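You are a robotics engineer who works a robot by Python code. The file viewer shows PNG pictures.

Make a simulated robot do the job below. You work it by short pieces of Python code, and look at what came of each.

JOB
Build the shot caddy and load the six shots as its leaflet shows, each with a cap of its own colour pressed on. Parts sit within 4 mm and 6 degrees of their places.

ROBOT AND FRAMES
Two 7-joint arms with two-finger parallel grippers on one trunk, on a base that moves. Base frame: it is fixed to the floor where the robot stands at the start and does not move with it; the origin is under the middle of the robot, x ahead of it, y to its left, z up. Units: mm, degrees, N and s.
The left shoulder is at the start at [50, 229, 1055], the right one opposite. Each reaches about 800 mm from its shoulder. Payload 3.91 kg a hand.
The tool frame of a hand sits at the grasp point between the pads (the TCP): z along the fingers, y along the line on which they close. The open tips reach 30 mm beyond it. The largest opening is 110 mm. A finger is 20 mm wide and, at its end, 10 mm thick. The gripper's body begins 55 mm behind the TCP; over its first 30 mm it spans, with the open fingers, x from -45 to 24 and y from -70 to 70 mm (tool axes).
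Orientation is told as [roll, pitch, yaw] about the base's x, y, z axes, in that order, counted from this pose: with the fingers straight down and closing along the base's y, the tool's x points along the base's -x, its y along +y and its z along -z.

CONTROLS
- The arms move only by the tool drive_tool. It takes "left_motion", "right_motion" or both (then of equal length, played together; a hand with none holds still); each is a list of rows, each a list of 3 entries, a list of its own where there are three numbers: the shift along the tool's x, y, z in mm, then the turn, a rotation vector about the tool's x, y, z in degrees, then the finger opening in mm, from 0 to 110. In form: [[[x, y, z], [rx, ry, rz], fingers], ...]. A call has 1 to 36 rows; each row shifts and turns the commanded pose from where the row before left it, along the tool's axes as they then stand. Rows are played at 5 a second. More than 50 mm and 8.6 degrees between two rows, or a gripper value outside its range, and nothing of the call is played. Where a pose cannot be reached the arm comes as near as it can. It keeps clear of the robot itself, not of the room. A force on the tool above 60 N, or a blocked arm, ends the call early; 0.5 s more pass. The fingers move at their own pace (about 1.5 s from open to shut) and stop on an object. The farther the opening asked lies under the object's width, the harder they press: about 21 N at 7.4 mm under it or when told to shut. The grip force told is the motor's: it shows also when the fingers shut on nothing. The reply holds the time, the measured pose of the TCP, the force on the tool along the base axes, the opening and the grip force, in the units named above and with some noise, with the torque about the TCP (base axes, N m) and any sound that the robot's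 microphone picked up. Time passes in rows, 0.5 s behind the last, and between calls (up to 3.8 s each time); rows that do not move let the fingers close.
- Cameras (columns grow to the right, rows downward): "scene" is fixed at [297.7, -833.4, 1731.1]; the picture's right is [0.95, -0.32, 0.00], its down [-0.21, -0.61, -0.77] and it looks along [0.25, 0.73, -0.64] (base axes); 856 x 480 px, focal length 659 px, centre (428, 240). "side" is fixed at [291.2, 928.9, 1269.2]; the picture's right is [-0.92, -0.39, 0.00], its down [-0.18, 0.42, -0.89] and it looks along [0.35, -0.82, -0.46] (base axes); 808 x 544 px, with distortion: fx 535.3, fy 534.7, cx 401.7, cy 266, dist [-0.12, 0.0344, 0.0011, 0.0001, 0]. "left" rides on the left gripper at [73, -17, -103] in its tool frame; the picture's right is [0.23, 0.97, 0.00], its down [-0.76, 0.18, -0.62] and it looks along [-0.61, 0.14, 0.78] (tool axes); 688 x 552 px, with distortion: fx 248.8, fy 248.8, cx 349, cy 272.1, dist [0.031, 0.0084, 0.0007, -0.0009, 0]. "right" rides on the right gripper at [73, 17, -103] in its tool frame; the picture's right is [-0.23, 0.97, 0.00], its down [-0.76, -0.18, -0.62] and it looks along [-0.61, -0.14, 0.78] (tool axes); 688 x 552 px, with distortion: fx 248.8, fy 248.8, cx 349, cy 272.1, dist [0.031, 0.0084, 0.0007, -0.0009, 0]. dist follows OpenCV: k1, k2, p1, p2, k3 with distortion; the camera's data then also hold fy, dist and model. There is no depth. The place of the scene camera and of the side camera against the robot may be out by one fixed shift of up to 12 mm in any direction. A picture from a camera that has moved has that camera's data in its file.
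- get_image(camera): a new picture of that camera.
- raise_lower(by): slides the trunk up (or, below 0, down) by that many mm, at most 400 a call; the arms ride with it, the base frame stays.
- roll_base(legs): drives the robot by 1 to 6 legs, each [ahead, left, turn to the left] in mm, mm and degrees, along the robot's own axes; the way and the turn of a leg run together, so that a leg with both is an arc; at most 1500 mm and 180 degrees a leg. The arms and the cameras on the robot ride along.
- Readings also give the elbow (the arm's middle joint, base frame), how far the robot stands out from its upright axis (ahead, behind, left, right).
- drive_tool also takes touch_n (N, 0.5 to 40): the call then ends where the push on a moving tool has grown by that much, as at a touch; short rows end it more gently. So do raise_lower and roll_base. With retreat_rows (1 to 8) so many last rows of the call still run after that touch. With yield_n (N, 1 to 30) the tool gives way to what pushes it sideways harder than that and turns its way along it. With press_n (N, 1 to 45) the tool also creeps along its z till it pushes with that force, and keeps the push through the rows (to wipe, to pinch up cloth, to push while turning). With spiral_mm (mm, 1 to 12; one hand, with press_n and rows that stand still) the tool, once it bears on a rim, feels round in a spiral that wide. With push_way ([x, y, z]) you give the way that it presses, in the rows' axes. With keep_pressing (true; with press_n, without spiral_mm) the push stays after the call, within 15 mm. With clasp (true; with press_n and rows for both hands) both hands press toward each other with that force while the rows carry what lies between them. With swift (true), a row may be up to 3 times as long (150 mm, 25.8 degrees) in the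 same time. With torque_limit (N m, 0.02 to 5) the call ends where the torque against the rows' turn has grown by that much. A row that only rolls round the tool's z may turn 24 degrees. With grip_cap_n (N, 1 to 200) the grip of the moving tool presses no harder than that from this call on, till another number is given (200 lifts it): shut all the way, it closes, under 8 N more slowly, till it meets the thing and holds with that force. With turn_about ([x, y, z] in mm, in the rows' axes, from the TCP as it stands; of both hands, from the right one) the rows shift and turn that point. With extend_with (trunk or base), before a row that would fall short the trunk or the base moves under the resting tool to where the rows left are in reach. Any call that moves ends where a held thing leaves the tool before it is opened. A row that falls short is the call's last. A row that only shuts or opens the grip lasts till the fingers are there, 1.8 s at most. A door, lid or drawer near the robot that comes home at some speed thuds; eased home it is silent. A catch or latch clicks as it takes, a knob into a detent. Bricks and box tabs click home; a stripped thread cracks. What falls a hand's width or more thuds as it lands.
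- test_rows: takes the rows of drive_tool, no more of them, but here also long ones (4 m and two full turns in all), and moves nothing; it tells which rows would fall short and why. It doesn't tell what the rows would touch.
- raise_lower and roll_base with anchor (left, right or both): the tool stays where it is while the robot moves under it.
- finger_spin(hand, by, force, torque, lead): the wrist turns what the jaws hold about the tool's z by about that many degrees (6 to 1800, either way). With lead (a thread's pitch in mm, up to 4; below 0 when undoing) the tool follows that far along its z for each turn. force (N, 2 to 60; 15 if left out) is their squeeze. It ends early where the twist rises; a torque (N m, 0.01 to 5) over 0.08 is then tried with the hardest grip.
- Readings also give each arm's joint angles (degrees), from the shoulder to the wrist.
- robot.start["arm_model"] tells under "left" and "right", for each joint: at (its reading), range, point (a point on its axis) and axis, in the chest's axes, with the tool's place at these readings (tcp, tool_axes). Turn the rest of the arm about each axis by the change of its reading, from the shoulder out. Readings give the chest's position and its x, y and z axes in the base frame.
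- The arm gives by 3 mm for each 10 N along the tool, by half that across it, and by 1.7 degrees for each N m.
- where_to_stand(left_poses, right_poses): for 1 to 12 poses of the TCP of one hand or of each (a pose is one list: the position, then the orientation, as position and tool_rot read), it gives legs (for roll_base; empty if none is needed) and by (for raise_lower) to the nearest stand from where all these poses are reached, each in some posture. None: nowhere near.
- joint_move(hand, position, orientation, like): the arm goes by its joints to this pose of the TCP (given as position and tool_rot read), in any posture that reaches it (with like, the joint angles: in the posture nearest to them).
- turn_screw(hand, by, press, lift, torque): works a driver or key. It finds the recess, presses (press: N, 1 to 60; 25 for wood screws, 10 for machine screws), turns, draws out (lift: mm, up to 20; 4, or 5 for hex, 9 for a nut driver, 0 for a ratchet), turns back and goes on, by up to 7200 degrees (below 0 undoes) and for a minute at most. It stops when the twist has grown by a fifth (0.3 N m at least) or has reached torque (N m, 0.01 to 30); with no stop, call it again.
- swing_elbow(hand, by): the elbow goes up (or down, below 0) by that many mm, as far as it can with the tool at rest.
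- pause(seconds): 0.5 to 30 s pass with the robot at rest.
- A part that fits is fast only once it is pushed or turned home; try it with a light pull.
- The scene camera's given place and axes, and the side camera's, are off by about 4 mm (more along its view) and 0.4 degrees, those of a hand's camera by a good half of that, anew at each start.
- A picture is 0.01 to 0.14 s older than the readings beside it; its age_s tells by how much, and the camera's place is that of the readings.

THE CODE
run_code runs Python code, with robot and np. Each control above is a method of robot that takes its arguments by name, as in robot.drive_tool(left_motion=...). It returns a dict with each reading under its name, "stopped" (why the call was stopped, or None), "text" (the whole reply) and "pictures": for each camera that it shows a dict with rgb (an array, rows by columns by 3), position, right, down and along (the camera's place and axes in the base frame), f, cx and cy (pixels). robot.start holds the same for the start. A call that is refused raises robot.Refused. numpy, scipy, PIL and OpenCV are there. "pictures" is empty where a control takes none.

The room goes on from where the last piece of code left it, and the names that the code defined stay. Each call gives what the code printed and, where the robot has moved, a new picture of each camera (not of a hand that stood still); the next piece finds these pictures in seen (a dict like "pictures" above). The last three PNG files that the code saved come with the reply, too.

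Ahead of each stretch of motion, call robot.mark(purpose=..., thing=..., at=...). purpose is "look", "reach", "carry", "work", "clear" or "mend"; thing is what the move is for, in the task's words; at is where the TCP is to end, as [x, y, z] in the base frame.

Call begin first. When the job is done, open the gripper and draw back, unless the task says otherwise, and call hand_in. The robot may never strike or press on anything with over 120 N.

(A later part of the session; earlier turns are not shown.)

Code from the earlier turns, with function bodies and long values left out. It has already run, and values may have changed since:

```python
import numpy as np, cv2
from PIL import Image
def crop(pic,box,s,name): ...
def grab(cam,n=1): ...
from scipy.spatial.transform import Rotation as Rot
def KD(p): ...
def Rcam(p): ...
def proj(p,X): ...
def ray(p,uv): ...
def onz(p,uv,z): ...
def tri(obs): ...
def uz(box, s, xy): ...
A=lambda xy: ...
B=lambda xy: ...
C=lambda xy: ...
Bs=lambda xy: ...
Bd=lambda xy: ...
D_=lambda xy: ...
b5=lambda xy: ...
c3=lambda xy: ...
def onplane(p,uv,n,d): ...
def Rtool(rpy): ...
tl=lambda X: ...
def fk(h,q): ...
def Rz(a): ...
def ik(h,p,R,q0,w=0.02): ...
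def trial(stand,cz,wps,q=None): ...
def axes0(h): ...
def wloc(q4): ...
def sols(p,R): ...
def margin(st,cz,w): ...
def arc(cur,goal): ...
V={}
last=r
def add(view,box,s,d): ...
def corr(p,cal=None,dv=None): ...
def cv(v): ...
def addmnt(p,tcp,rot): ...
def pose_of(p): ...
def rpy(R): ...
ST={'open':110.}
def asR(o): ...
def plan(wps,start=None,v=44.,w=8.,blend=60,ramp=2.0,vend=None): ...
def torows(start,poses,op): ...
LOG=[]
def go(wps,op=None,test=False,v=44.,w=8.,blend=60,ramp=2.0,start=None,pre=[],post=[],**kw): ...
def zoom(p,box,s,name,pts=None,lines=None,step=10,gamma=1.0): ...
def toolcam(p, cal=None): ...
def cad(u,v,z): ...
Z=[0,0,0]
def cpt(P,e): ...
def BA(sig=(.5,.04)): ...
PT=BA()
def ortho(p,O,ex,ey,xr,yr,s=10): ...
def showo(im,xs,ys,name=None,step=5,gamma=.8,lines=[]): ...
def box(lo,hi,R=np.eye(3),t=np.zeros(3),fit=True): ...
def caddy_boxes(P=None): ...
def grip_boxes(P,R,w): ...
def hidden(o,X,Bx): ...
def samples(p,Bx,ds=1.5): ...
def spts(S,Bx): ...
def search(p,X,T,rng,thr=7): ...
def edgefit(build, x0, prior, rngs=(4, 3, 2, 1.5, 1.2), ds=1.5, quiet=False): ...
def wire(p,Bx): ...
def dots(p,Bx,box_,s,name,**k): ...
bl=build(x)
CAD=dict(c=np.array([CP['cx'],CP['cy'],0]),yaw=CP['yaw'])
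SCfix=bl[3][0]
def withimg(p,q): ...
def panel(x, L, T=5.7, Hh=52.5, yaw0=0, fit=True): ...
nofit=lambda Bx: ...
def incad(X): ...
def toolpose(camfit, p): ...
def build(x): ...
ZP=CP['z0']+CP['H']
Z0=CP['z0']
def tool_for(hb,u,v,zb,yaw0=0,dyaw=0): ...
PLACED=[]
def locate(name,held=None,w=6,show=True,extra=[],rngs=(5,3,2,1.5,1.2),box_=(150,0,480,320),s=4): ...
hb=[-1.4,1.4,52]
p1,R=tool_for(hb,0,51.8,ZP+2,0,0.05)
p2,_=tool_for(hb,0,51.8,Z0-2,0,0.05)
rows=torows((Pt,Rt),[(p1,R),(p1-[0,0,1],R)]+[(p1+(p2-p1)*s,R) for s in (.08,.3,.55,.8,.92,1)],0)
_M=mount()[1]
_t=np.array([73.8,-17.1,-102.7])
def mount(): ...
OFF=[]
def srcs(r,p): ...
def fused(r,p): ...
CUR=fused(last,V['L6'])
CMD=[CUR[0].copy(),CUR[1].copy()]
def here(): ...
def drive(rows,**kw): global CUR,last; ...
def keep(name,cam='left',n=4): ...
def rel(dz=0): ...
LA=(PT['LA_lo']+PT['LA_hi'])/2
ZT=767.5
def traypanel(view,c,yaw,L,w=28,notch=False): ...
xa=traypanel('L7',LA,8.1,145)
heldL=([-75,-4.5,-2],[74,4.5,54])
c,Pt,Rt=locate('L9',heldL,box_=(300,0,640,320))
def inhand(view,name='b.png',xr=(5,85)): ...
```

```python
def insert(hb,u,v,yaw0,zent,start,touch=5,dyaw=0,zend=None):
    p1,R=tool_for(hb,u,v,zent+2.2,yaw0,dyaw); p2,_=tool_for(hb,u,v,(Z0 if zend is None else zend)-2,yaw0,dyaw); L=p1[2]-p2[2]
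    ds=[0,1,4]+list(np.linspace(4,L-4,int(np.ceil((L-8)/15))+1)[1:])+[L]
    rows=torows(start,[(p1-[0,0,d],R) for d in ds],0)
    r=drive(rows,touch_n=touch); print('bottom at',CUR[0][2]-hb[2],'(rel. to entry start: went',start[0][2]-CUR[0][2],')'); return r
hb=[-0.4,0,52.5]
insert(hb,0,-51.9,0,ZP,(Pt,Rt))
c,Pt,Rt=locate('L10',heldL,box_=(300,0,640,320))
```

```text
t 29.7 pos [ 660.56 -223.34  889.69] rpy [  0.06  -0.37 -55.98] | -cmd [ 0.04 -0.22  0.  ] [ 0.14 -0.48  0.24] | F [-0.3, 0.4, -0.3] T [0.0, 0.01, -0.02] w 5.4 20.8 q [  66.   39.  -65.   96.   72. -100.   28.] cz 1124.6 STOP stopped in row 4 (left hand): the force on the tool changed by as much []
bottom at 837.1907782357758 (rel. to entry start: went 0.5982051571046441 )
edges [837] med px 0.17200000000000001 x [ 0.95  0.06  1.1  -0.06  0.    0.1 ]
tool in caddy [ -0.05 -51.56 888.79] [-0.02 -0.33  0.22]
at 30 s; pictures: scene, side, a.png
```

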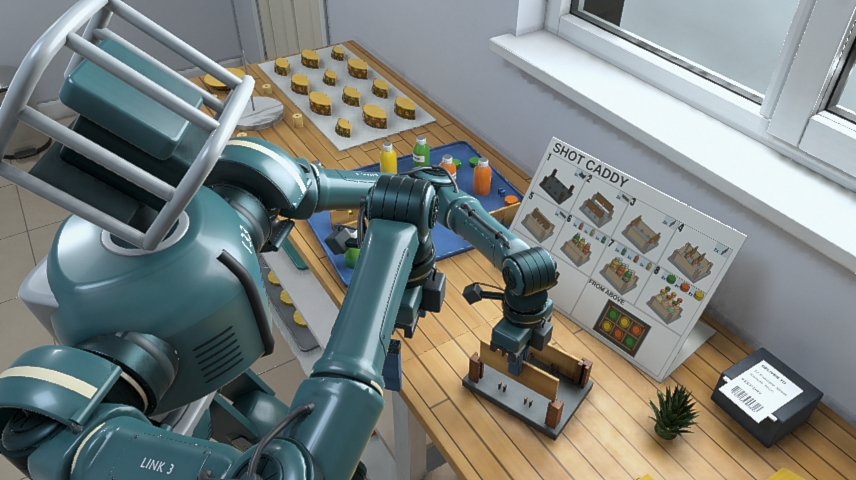

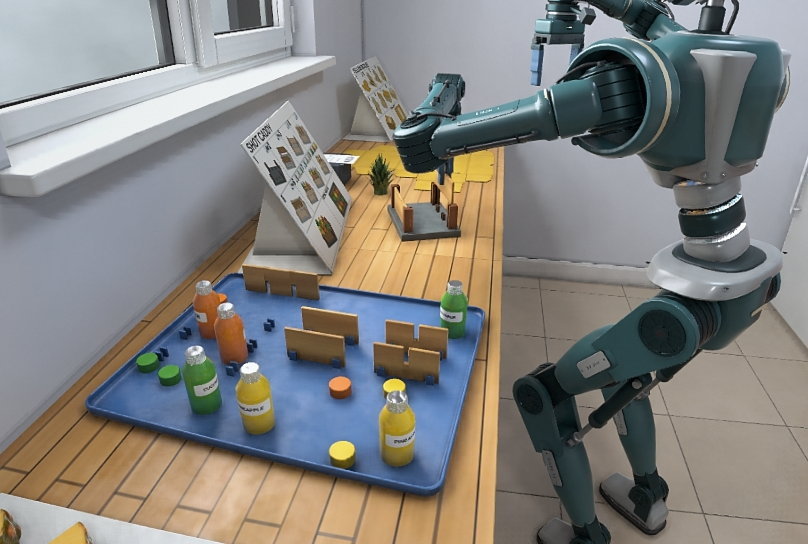

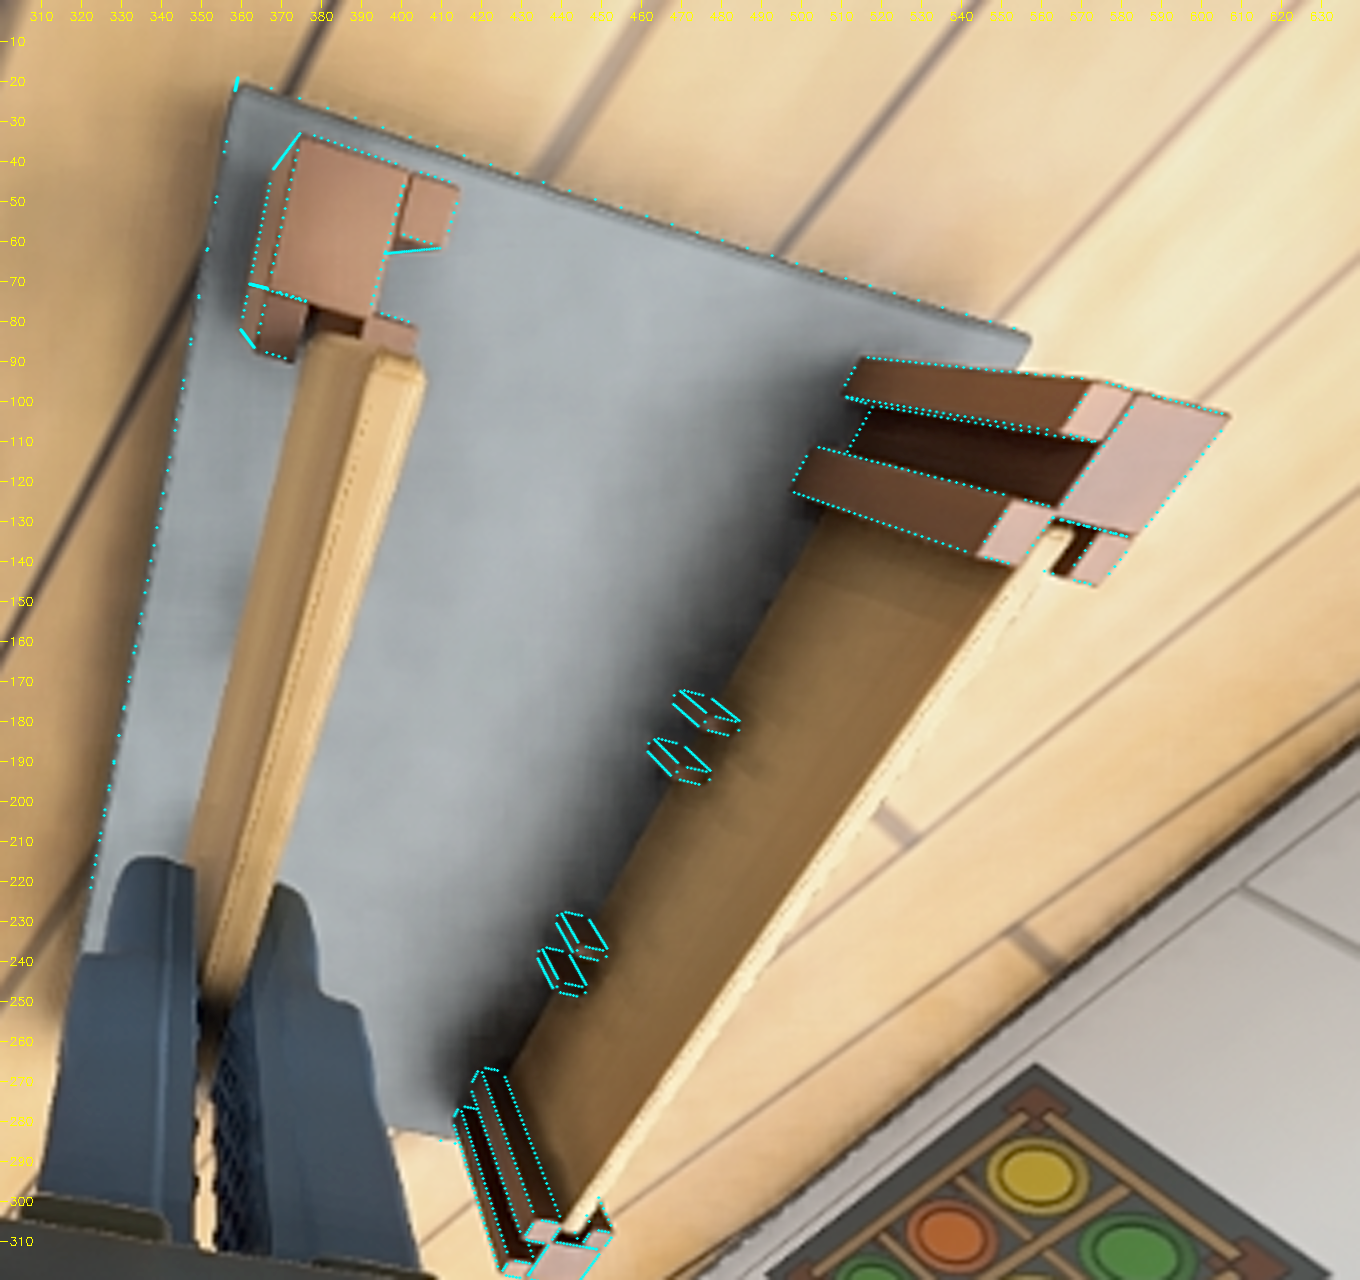

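```python
s=withimg(SCfix,grab('scene',6)); rr=withimg(bl[2][0],grab('right',6))
pb=box([hb[0]-72.6,-2.8,.5],[hb[0]+72.6,2.8,52.5],Rt,Pt)
dots(s,caddy_boxes()+[pb]+PLACED,(460,325,580,440),11,'a.png')
dots(rr,caddy_boxes()+[pb]+PLACED,(430,110,600,260),8,'c.png')
inhand('L10')
print(LOG[-2]);print(LOG[-1])
```

```text
t: 28.5
left_position: [659.0, -224.6, 889.1]
left_tool_rot: [0.1, 0.0, -56.2]
left_contact_force: [-2.2, 1.7, 2.5]
left_mean force: [-0.91, 0.66, 1.89]
left_torque: [-0.07, -0.01, -0.05]
left_gripper_width: 5.4
left_finger_force: 21.1
left_joint angles: [65.9, 38.7, -64.9, 95.6, 72.0, -100.7, 27.3]
left_elbow: [607.6, 68.7, 1027.6]
right_position: [444.4, -314.1, 1122.1]
right_tool_rot: [0.1, 0.0, -32.6]
right_contact_force: [-1.0, -0.4, 0.5]
right_mean force: [-0.05, -0.21, -0.25]
right_torque: [0.01, 0.01, -0.03]
right_gripper_width: 110.0
right_finger_force: 0.1
right_joint angles: [109.2, 15.0, -76.0, 100.2, -67.7, 104.4, -89.6]
right_elbow: [277.7, -549.0, 1229.7]
left joints allow a turn about the tool's z of: [200.0, -150.0]
trunk travel left (down, up): [-345.0, 158.0]
robot x, y, heading: [148.3, -119.9, -32.4]
stands out: [533.0, 295.0, 480.0, 347.0]
chest position: [147.7, -123.5, 1124.8]
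chest axes: [[0.8442, -0.5361, 0.0004], [0.5361, 0.8442, 0.0001], [-0.0004, 0.0002, 1.0]]
t: 29.7
left_position: [658.8, -222.7, 888.1]
left_tool_rot: [0.1, -0.4, -56.0]
left_contact_force: [-0.3, 0.4, -0.3]
left_torque: [0.0, 0.01, -0.02]
left_gripper_width: 5.4
left_finger_force: 20.8
left_joint angles: [65.5, 39.0, -64.8, 96.2, 71.8, -100.4, 27.7]
left_elbow: [605.3, 69.8, 1029.5]
right_position: [444.7, -314.4, 1122.0]
right_tool_rot: [0.0, 0.0, -32.6]
right_contact_force: [0.6, -0.5, -0.6]
right_torque: [0.03, -0.02, -0.01]
right_gripper_width: 110.0
right_finger_force: 0.1
right_joint angles: [109.2, 15.0, -76.0, 100.2, -67.7, 104.4, -89.6]
right_elbow: [277.7, -549.0, 1229.7]
left joints allow a turn about the tool's z of: [200.0, -150.0]
trunk travel left (down, up): [-345.0, 158.0]
robot x, y, heading: [148.4, -120.0, -32.4]
stands out: [531.0, 295.0, 482.0, 347.0]
chest position: [148.1, -123.6, 1124.6]
chest axes: [[0.8441, -0.5362, 0.0001], [0.5362, 0.8441, 0.0], [-0.0001, 0.0001, 1.0]]
stopped in row 4 (left hand): the force on the tool changed by as much as was asked; the commanded pose now lies on the row's line, as far along as the tool got
at 30 s; pictures: a.png, c.png, b.png
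```

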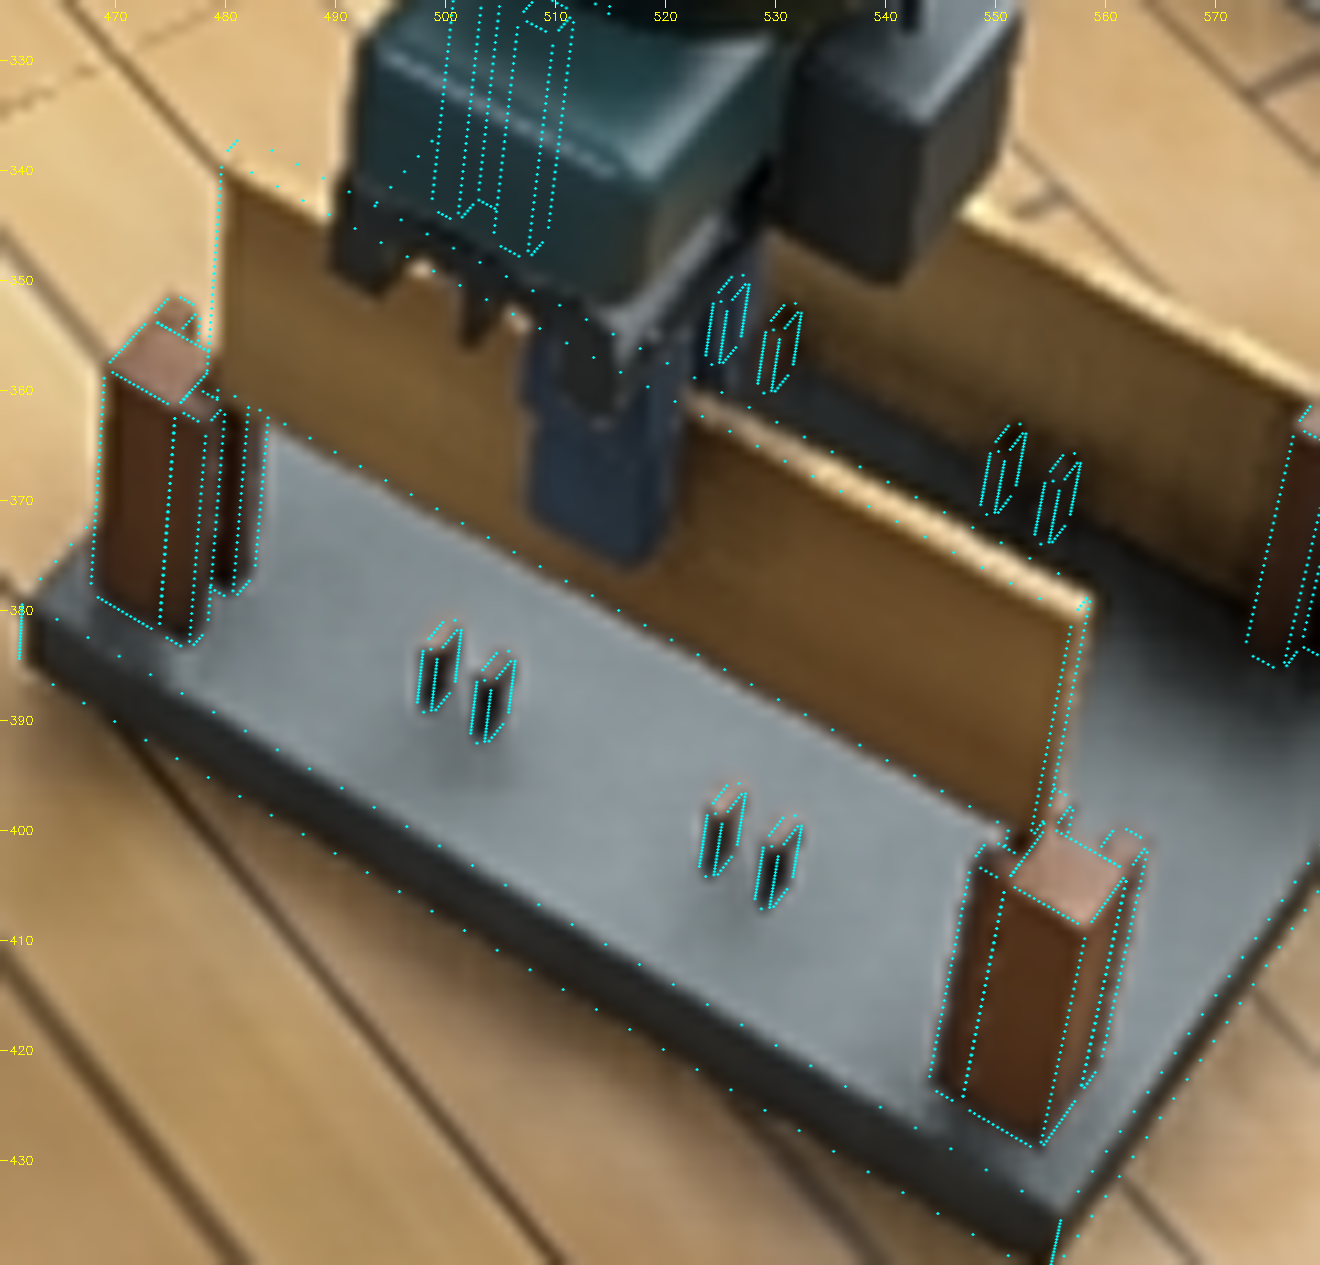

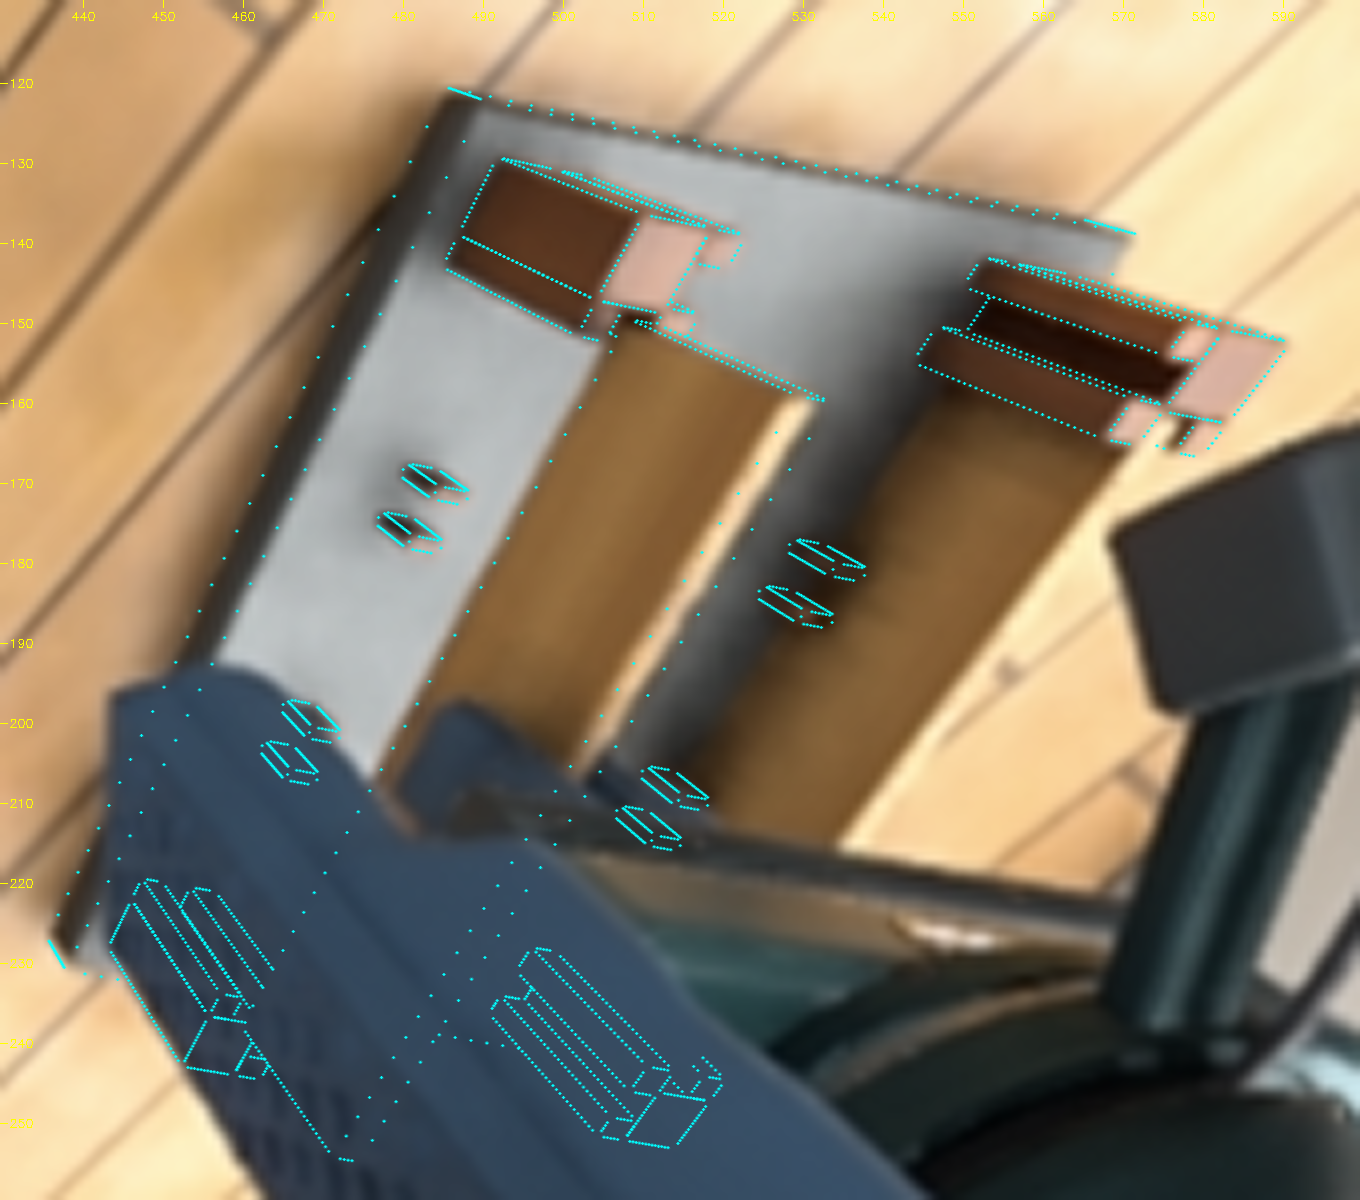

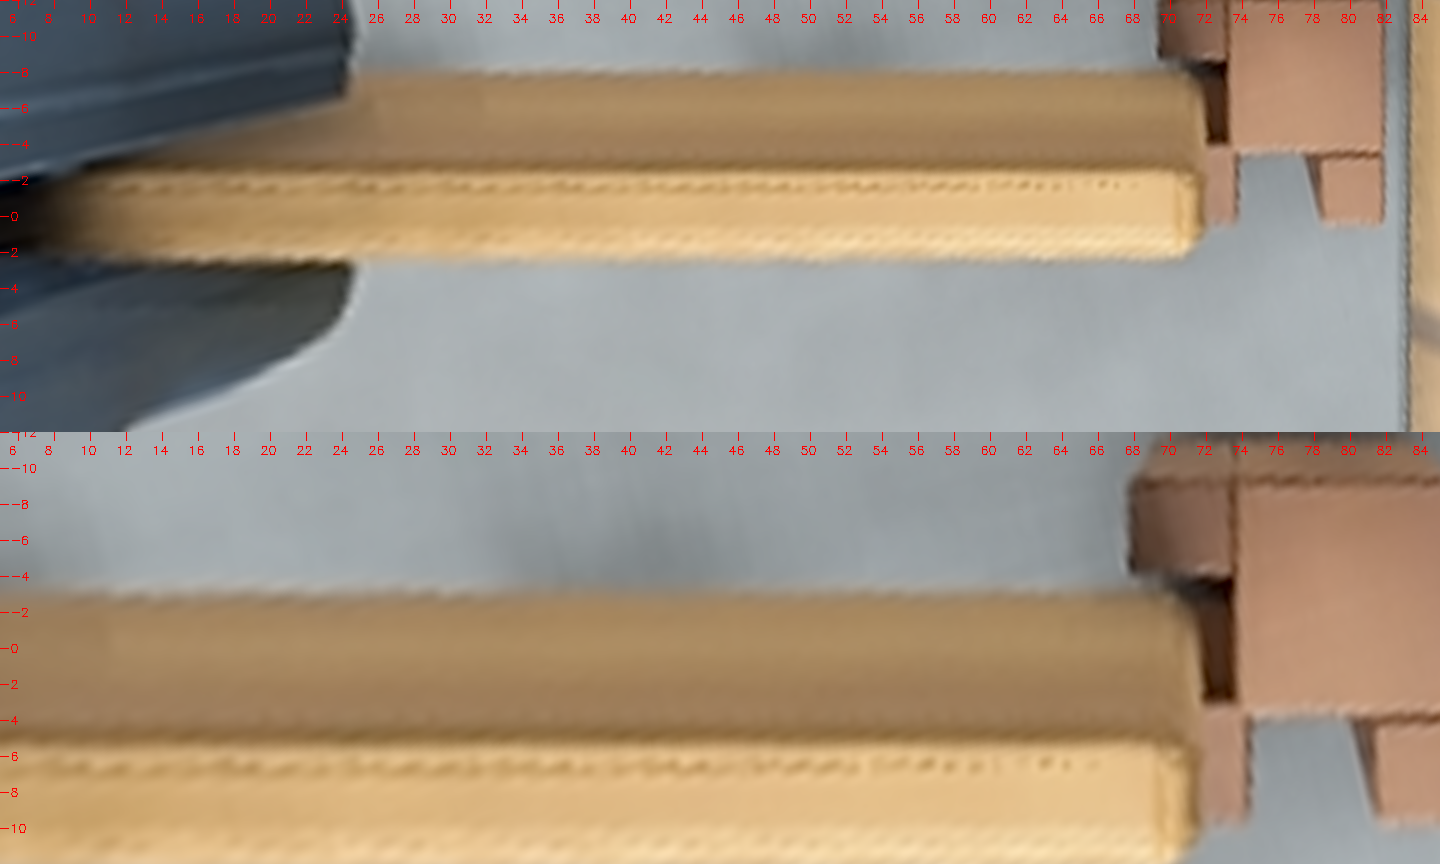

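```python
robot.mark(purpose='mend',thing='long wall',at=list(cad(0,-52,832)))
hb=[71.7-72.7,0.2,54.8]
p1,R=tool_for(hb,0,-51.9,ZP+2.5,0,0)
drive(torows((Pt,Rt),[(Pt+[0,0,2],Rt),(p1,R)],0))
c,Pt,Rt=locate('L11',heldL,show=False)
print('panel bottom',incad([Pt+Rt@(np.array(hb)+[d,0,0]) for d in(72.7,0,-72.7)]))
inhand('L11',xr=(40,90))
```

```text
t 30.5 pos [ 659.68 -222.14  892.48] rpy [  0.11   0.33 -56.02] | -cmd [0.12 0.51 0.28] [ 0.17 -0.11  0.42] | F [-0.4, -0.5, -1.2] T [0.0, -0.02, 0.04] w 5.4 21.0 q [  66.   39.  -65.   96.   72. -101.   28.] cz 1124.7  []
edges [810] med px 0.144 x [ 0.89 -0.03  0.94 -0.02  0.01  0.06]
tool in caddy [ -1.64 -51.72 891.7 ] [0.05 0.35 0.15]
panel bottom [[-73.67 -51.65 837.33]
 [ -0.97 -51.47 836.89]
 [ 71.72 -51.28 836.45]]
at 31 s; pictures: scene, left, side, b.png
```

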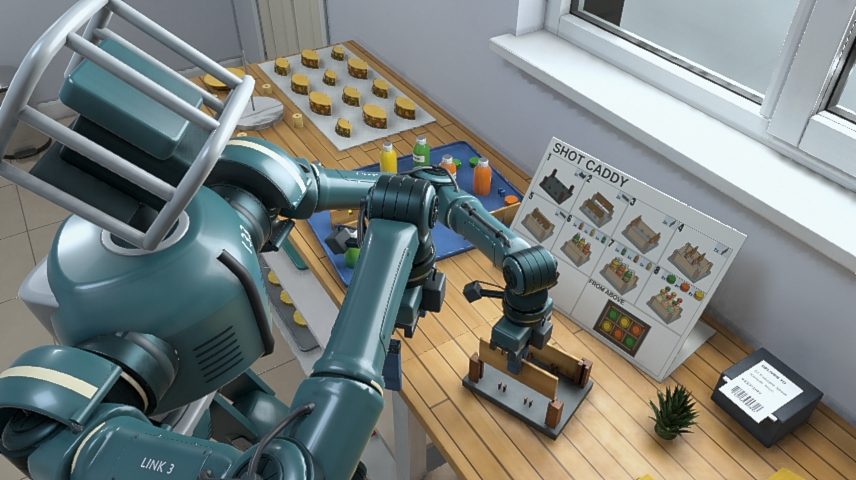

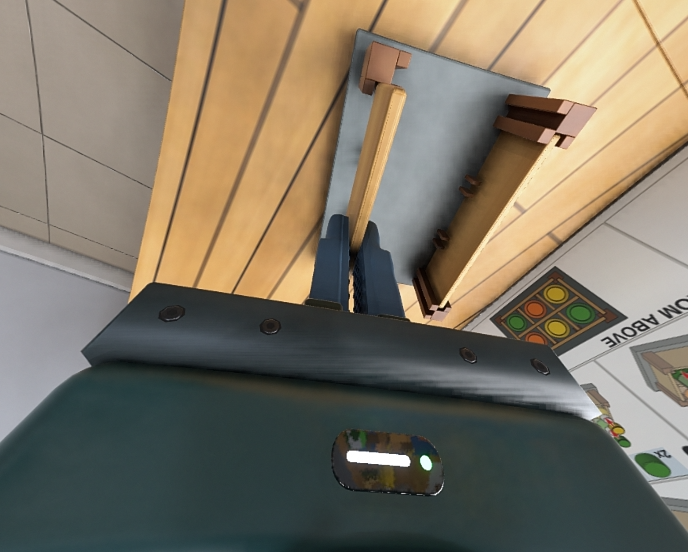

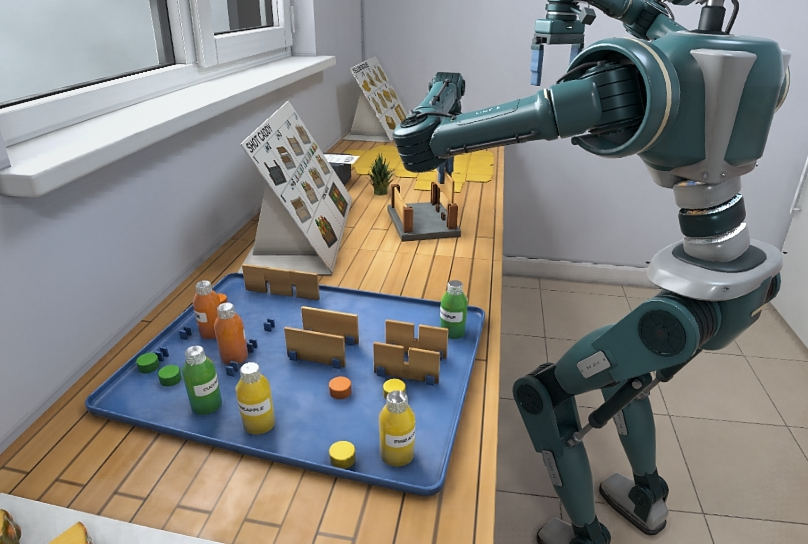

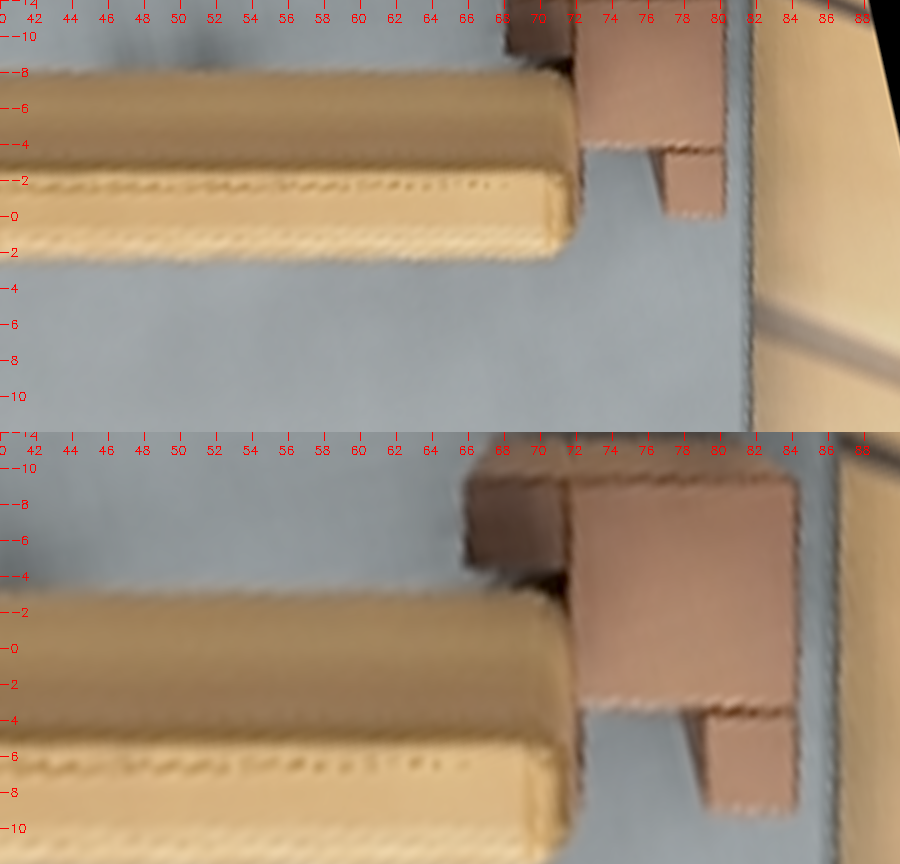

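```python
robot.mark(purpose='carry',thing='long wall',at=list(cad(0,-52,832)))
insert(hb,-0.1,-51.8,0,ZP+.5,(Pt,Rt))
c,Pt,Rt=locate('L12',heldL,box_=(300,0,688,320),s=3)
```

```text
t 31.9 pos [ 660.21 -223.01  889.35] rpy [ -0.22   0.06 -56.44] | -cmd [0.75 0.24 0.  ] [-0.11 -0.04  0.15] | F [-1.0, 2.0, 0.5] T [-0.02, -0.02, 0.01] w 5.4 21.0 q [  65.   39.  -65.   96.   72. -101.   27.] cz 1124.7 STOP stopped in row 4 (left hand): the force on the tool changed by as much []
bottom at 834.5534953290563 (rel. to entry start: went 2.342897783690546 )
edges [792] med px 0.17600000000000002 x [ 0.68 -0.21  1.44 -0.07  0.01  0.  ]
tool in caddy [ -0.5  -51.95 888.  ] [-0.25  0.13 -0.32]
at 32 s; pictures: scene, left, side, a.png
```

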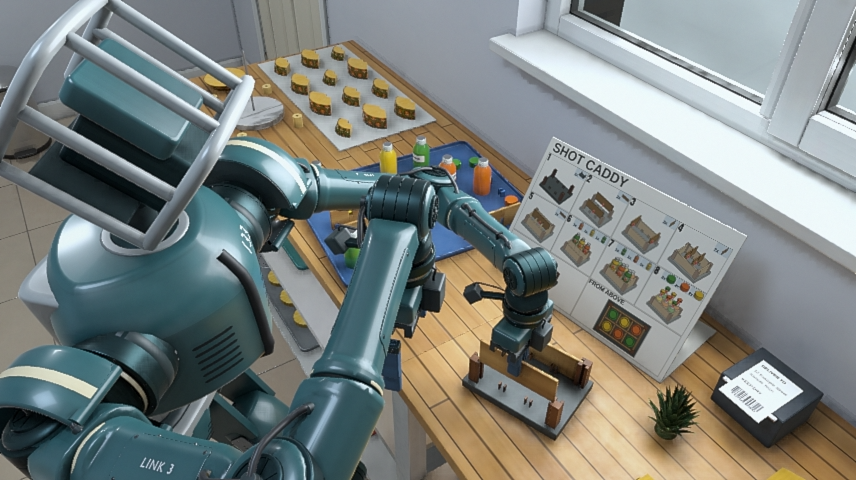

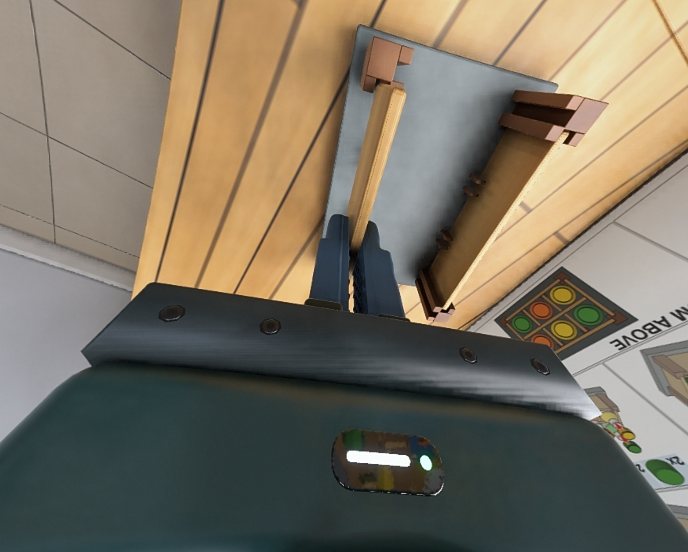

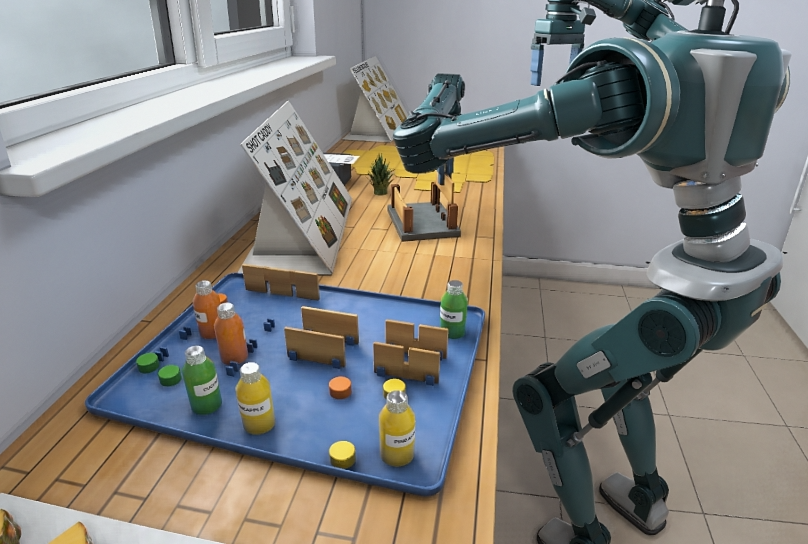

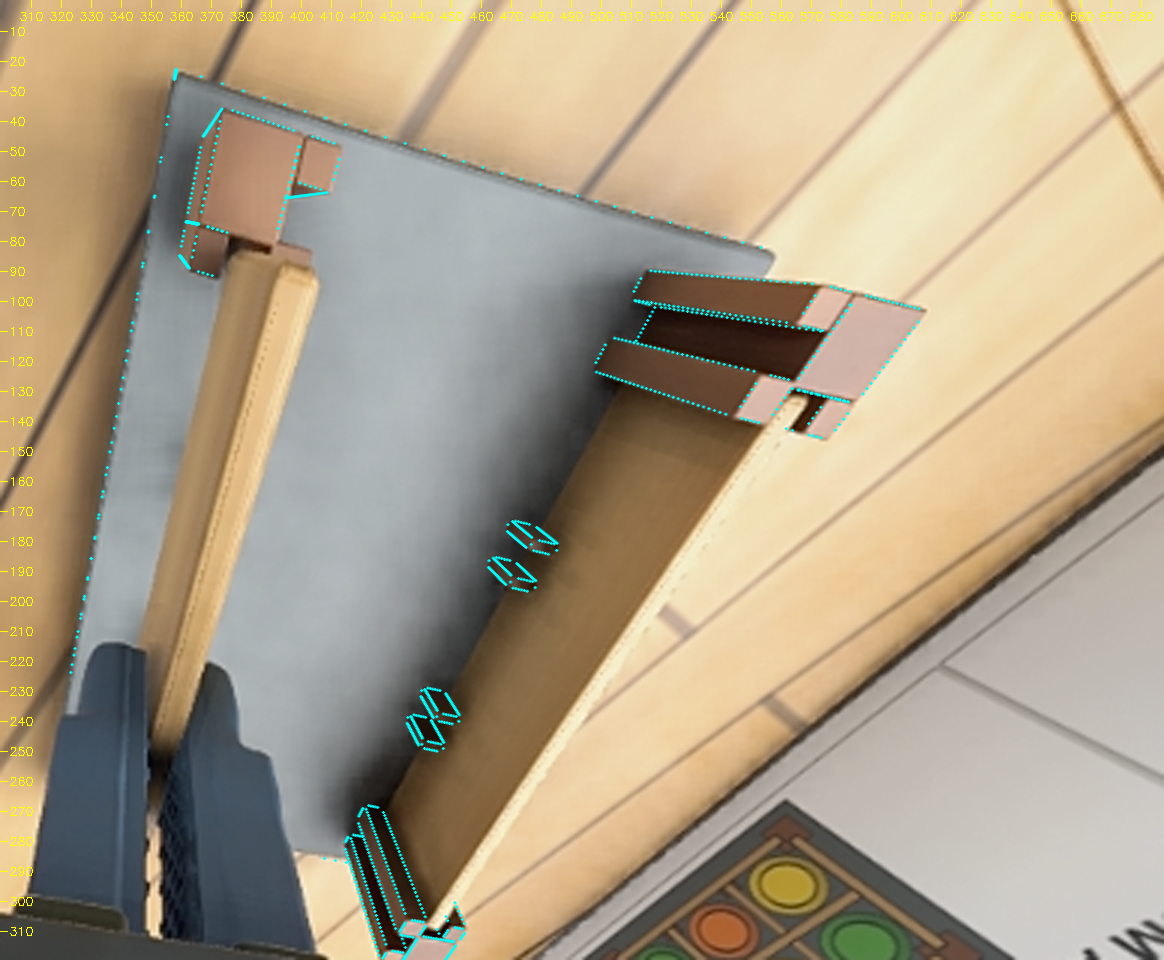

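```python
inhand('L12',xr=(40,90))
s=withimg(SCfix,grab('scene',8))
eu,ev=Rz(CAD['yaw'])[:,0],Rz(CAD['yaw'])[:,1]
showo(*ortho(s,cad(0,-54.7,0),eu,[0,0,-1],(-95,95),(-900,-800),8),'c.png',step=10)
print(LOG[-1].split('right_position')[0])
# length of the seated rear wall from the hand camera
showo(*ortho(c,cad(0,0,Z0+52),eu,ev,(-90,90),(40,66),8),'a.png',step=5)
```

```text
t: 31.9
left_position: [658.3, -222.5, 887.7]
left_tool_rot: [-0.2, 0.0, -56.4]
left_contact_force: [-1.0, 2.0, 0.5]
left_torque: [-0.02, -0.02, 0.01]
left_gripper_width: 5.4
left_finger_force: 21.0
left_joint angles: [65.4, 38.9, -64.7, 95.8, 72.1, -100.6, 27.0]
left_elbow: [608.5, 68.7, 1027.1]
at 32 s; pictures: b.png, c.png, a.png
```

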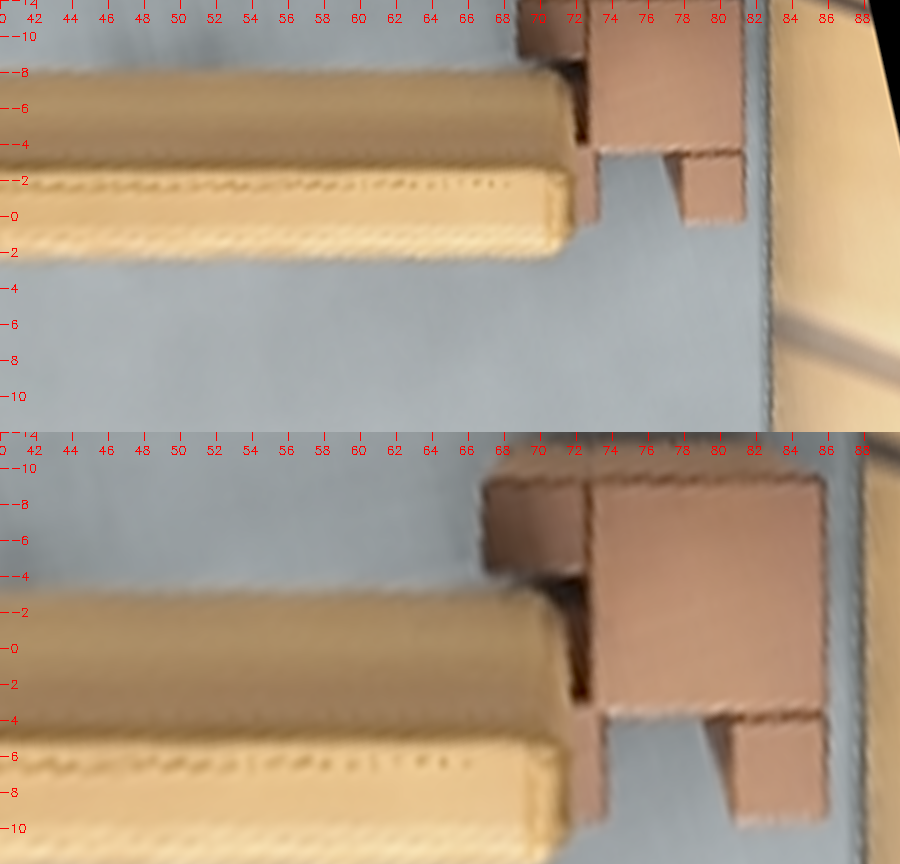

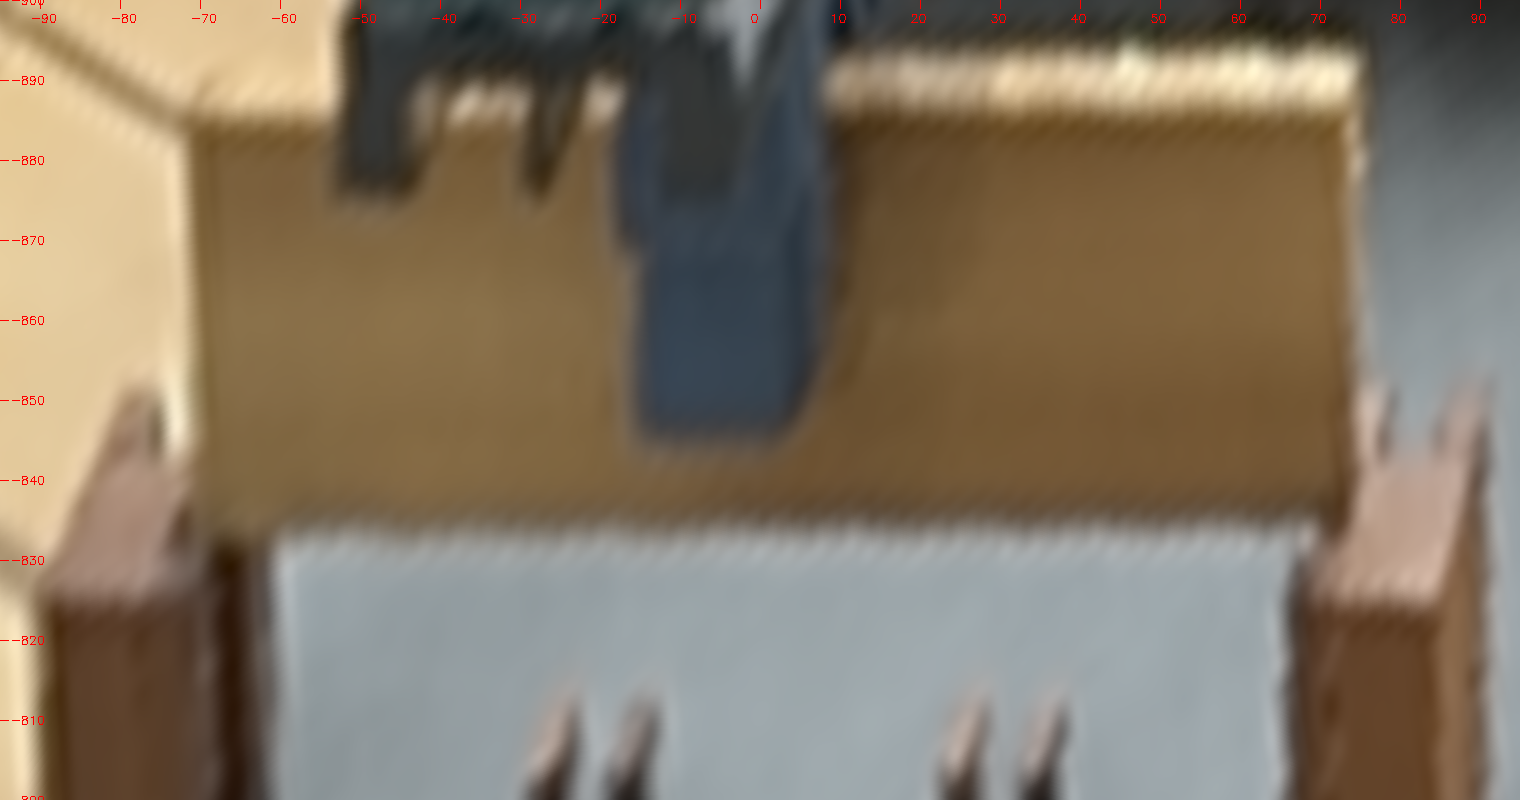

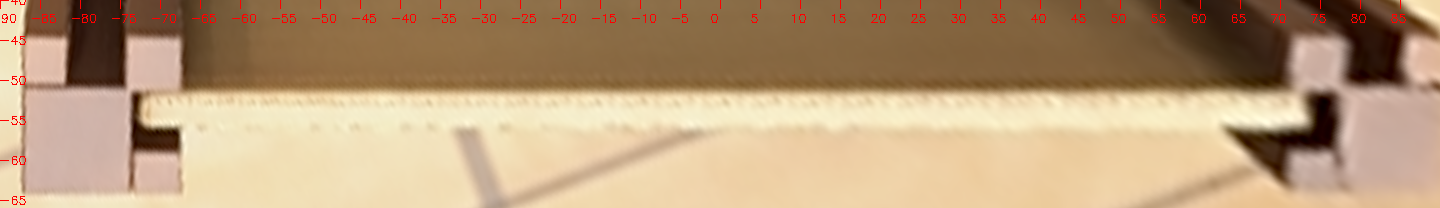

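```python
def nudge(du=0,dv=0,dz=0,ru=0,rv=0,rz=0,piv=(0,0,54),start=None):
    P_,R_=start or CUR; Rc=Rz(CAD['yaw']); dR=Rot.from_rotvec(Rc@np.radians([ru,rv,rz])).as_matrix()
    c=P_+R_@np.array(piv,float); return c+Rc@[du,dv,dz]+dR@(P_-c),dR@R_
st=(Pt,Rt)
ps=[nudge(-1.0,.15,1.0,.2,0,.28,start=st),nudge(-1.0,.15,.6,.2,0,.28,start=st),nudge(-1.0,.15,-2,.2,0,.28,start=st),nudge(-1.0,.15,-6,.2,.1,.28,start=st)]+[nudge(-1.0,.15,-d,.2,.35,.28,start=st) for d in(20,36,52,57.5)]
drive(torows(st,ps,0),touch_n=6)
c,Pt,Rt=locate('L13',heldL,box_=(300,0,688,320),s=3)
```

```text
t 35.6 pos [ 659.72 -222.83  835.15] rpy [  0.17   0.47 -55.99] | -cmd [ 0.54 -0.17  0.  ] [0.09 0.02 0.31] | F [0.3, -0.4, 1.2] T [0.08, 0.07, 0.01] w 5.4 20.7 q [ 60.  38. -67.  93.  68. -95.  26.] cz 1124.6 STOP stopped in row 8 (left hand): the force on the tool changed by as much []
edges [537] med px 0.192 x [-0.   -0.41  1.41 -0.12 -0.22 -0.25]
tool in caddy [ -1.15 -52.46 833.63] [0.45 0.67 0.07]
at 36 s; pictures: scene, left, side, a.png
```

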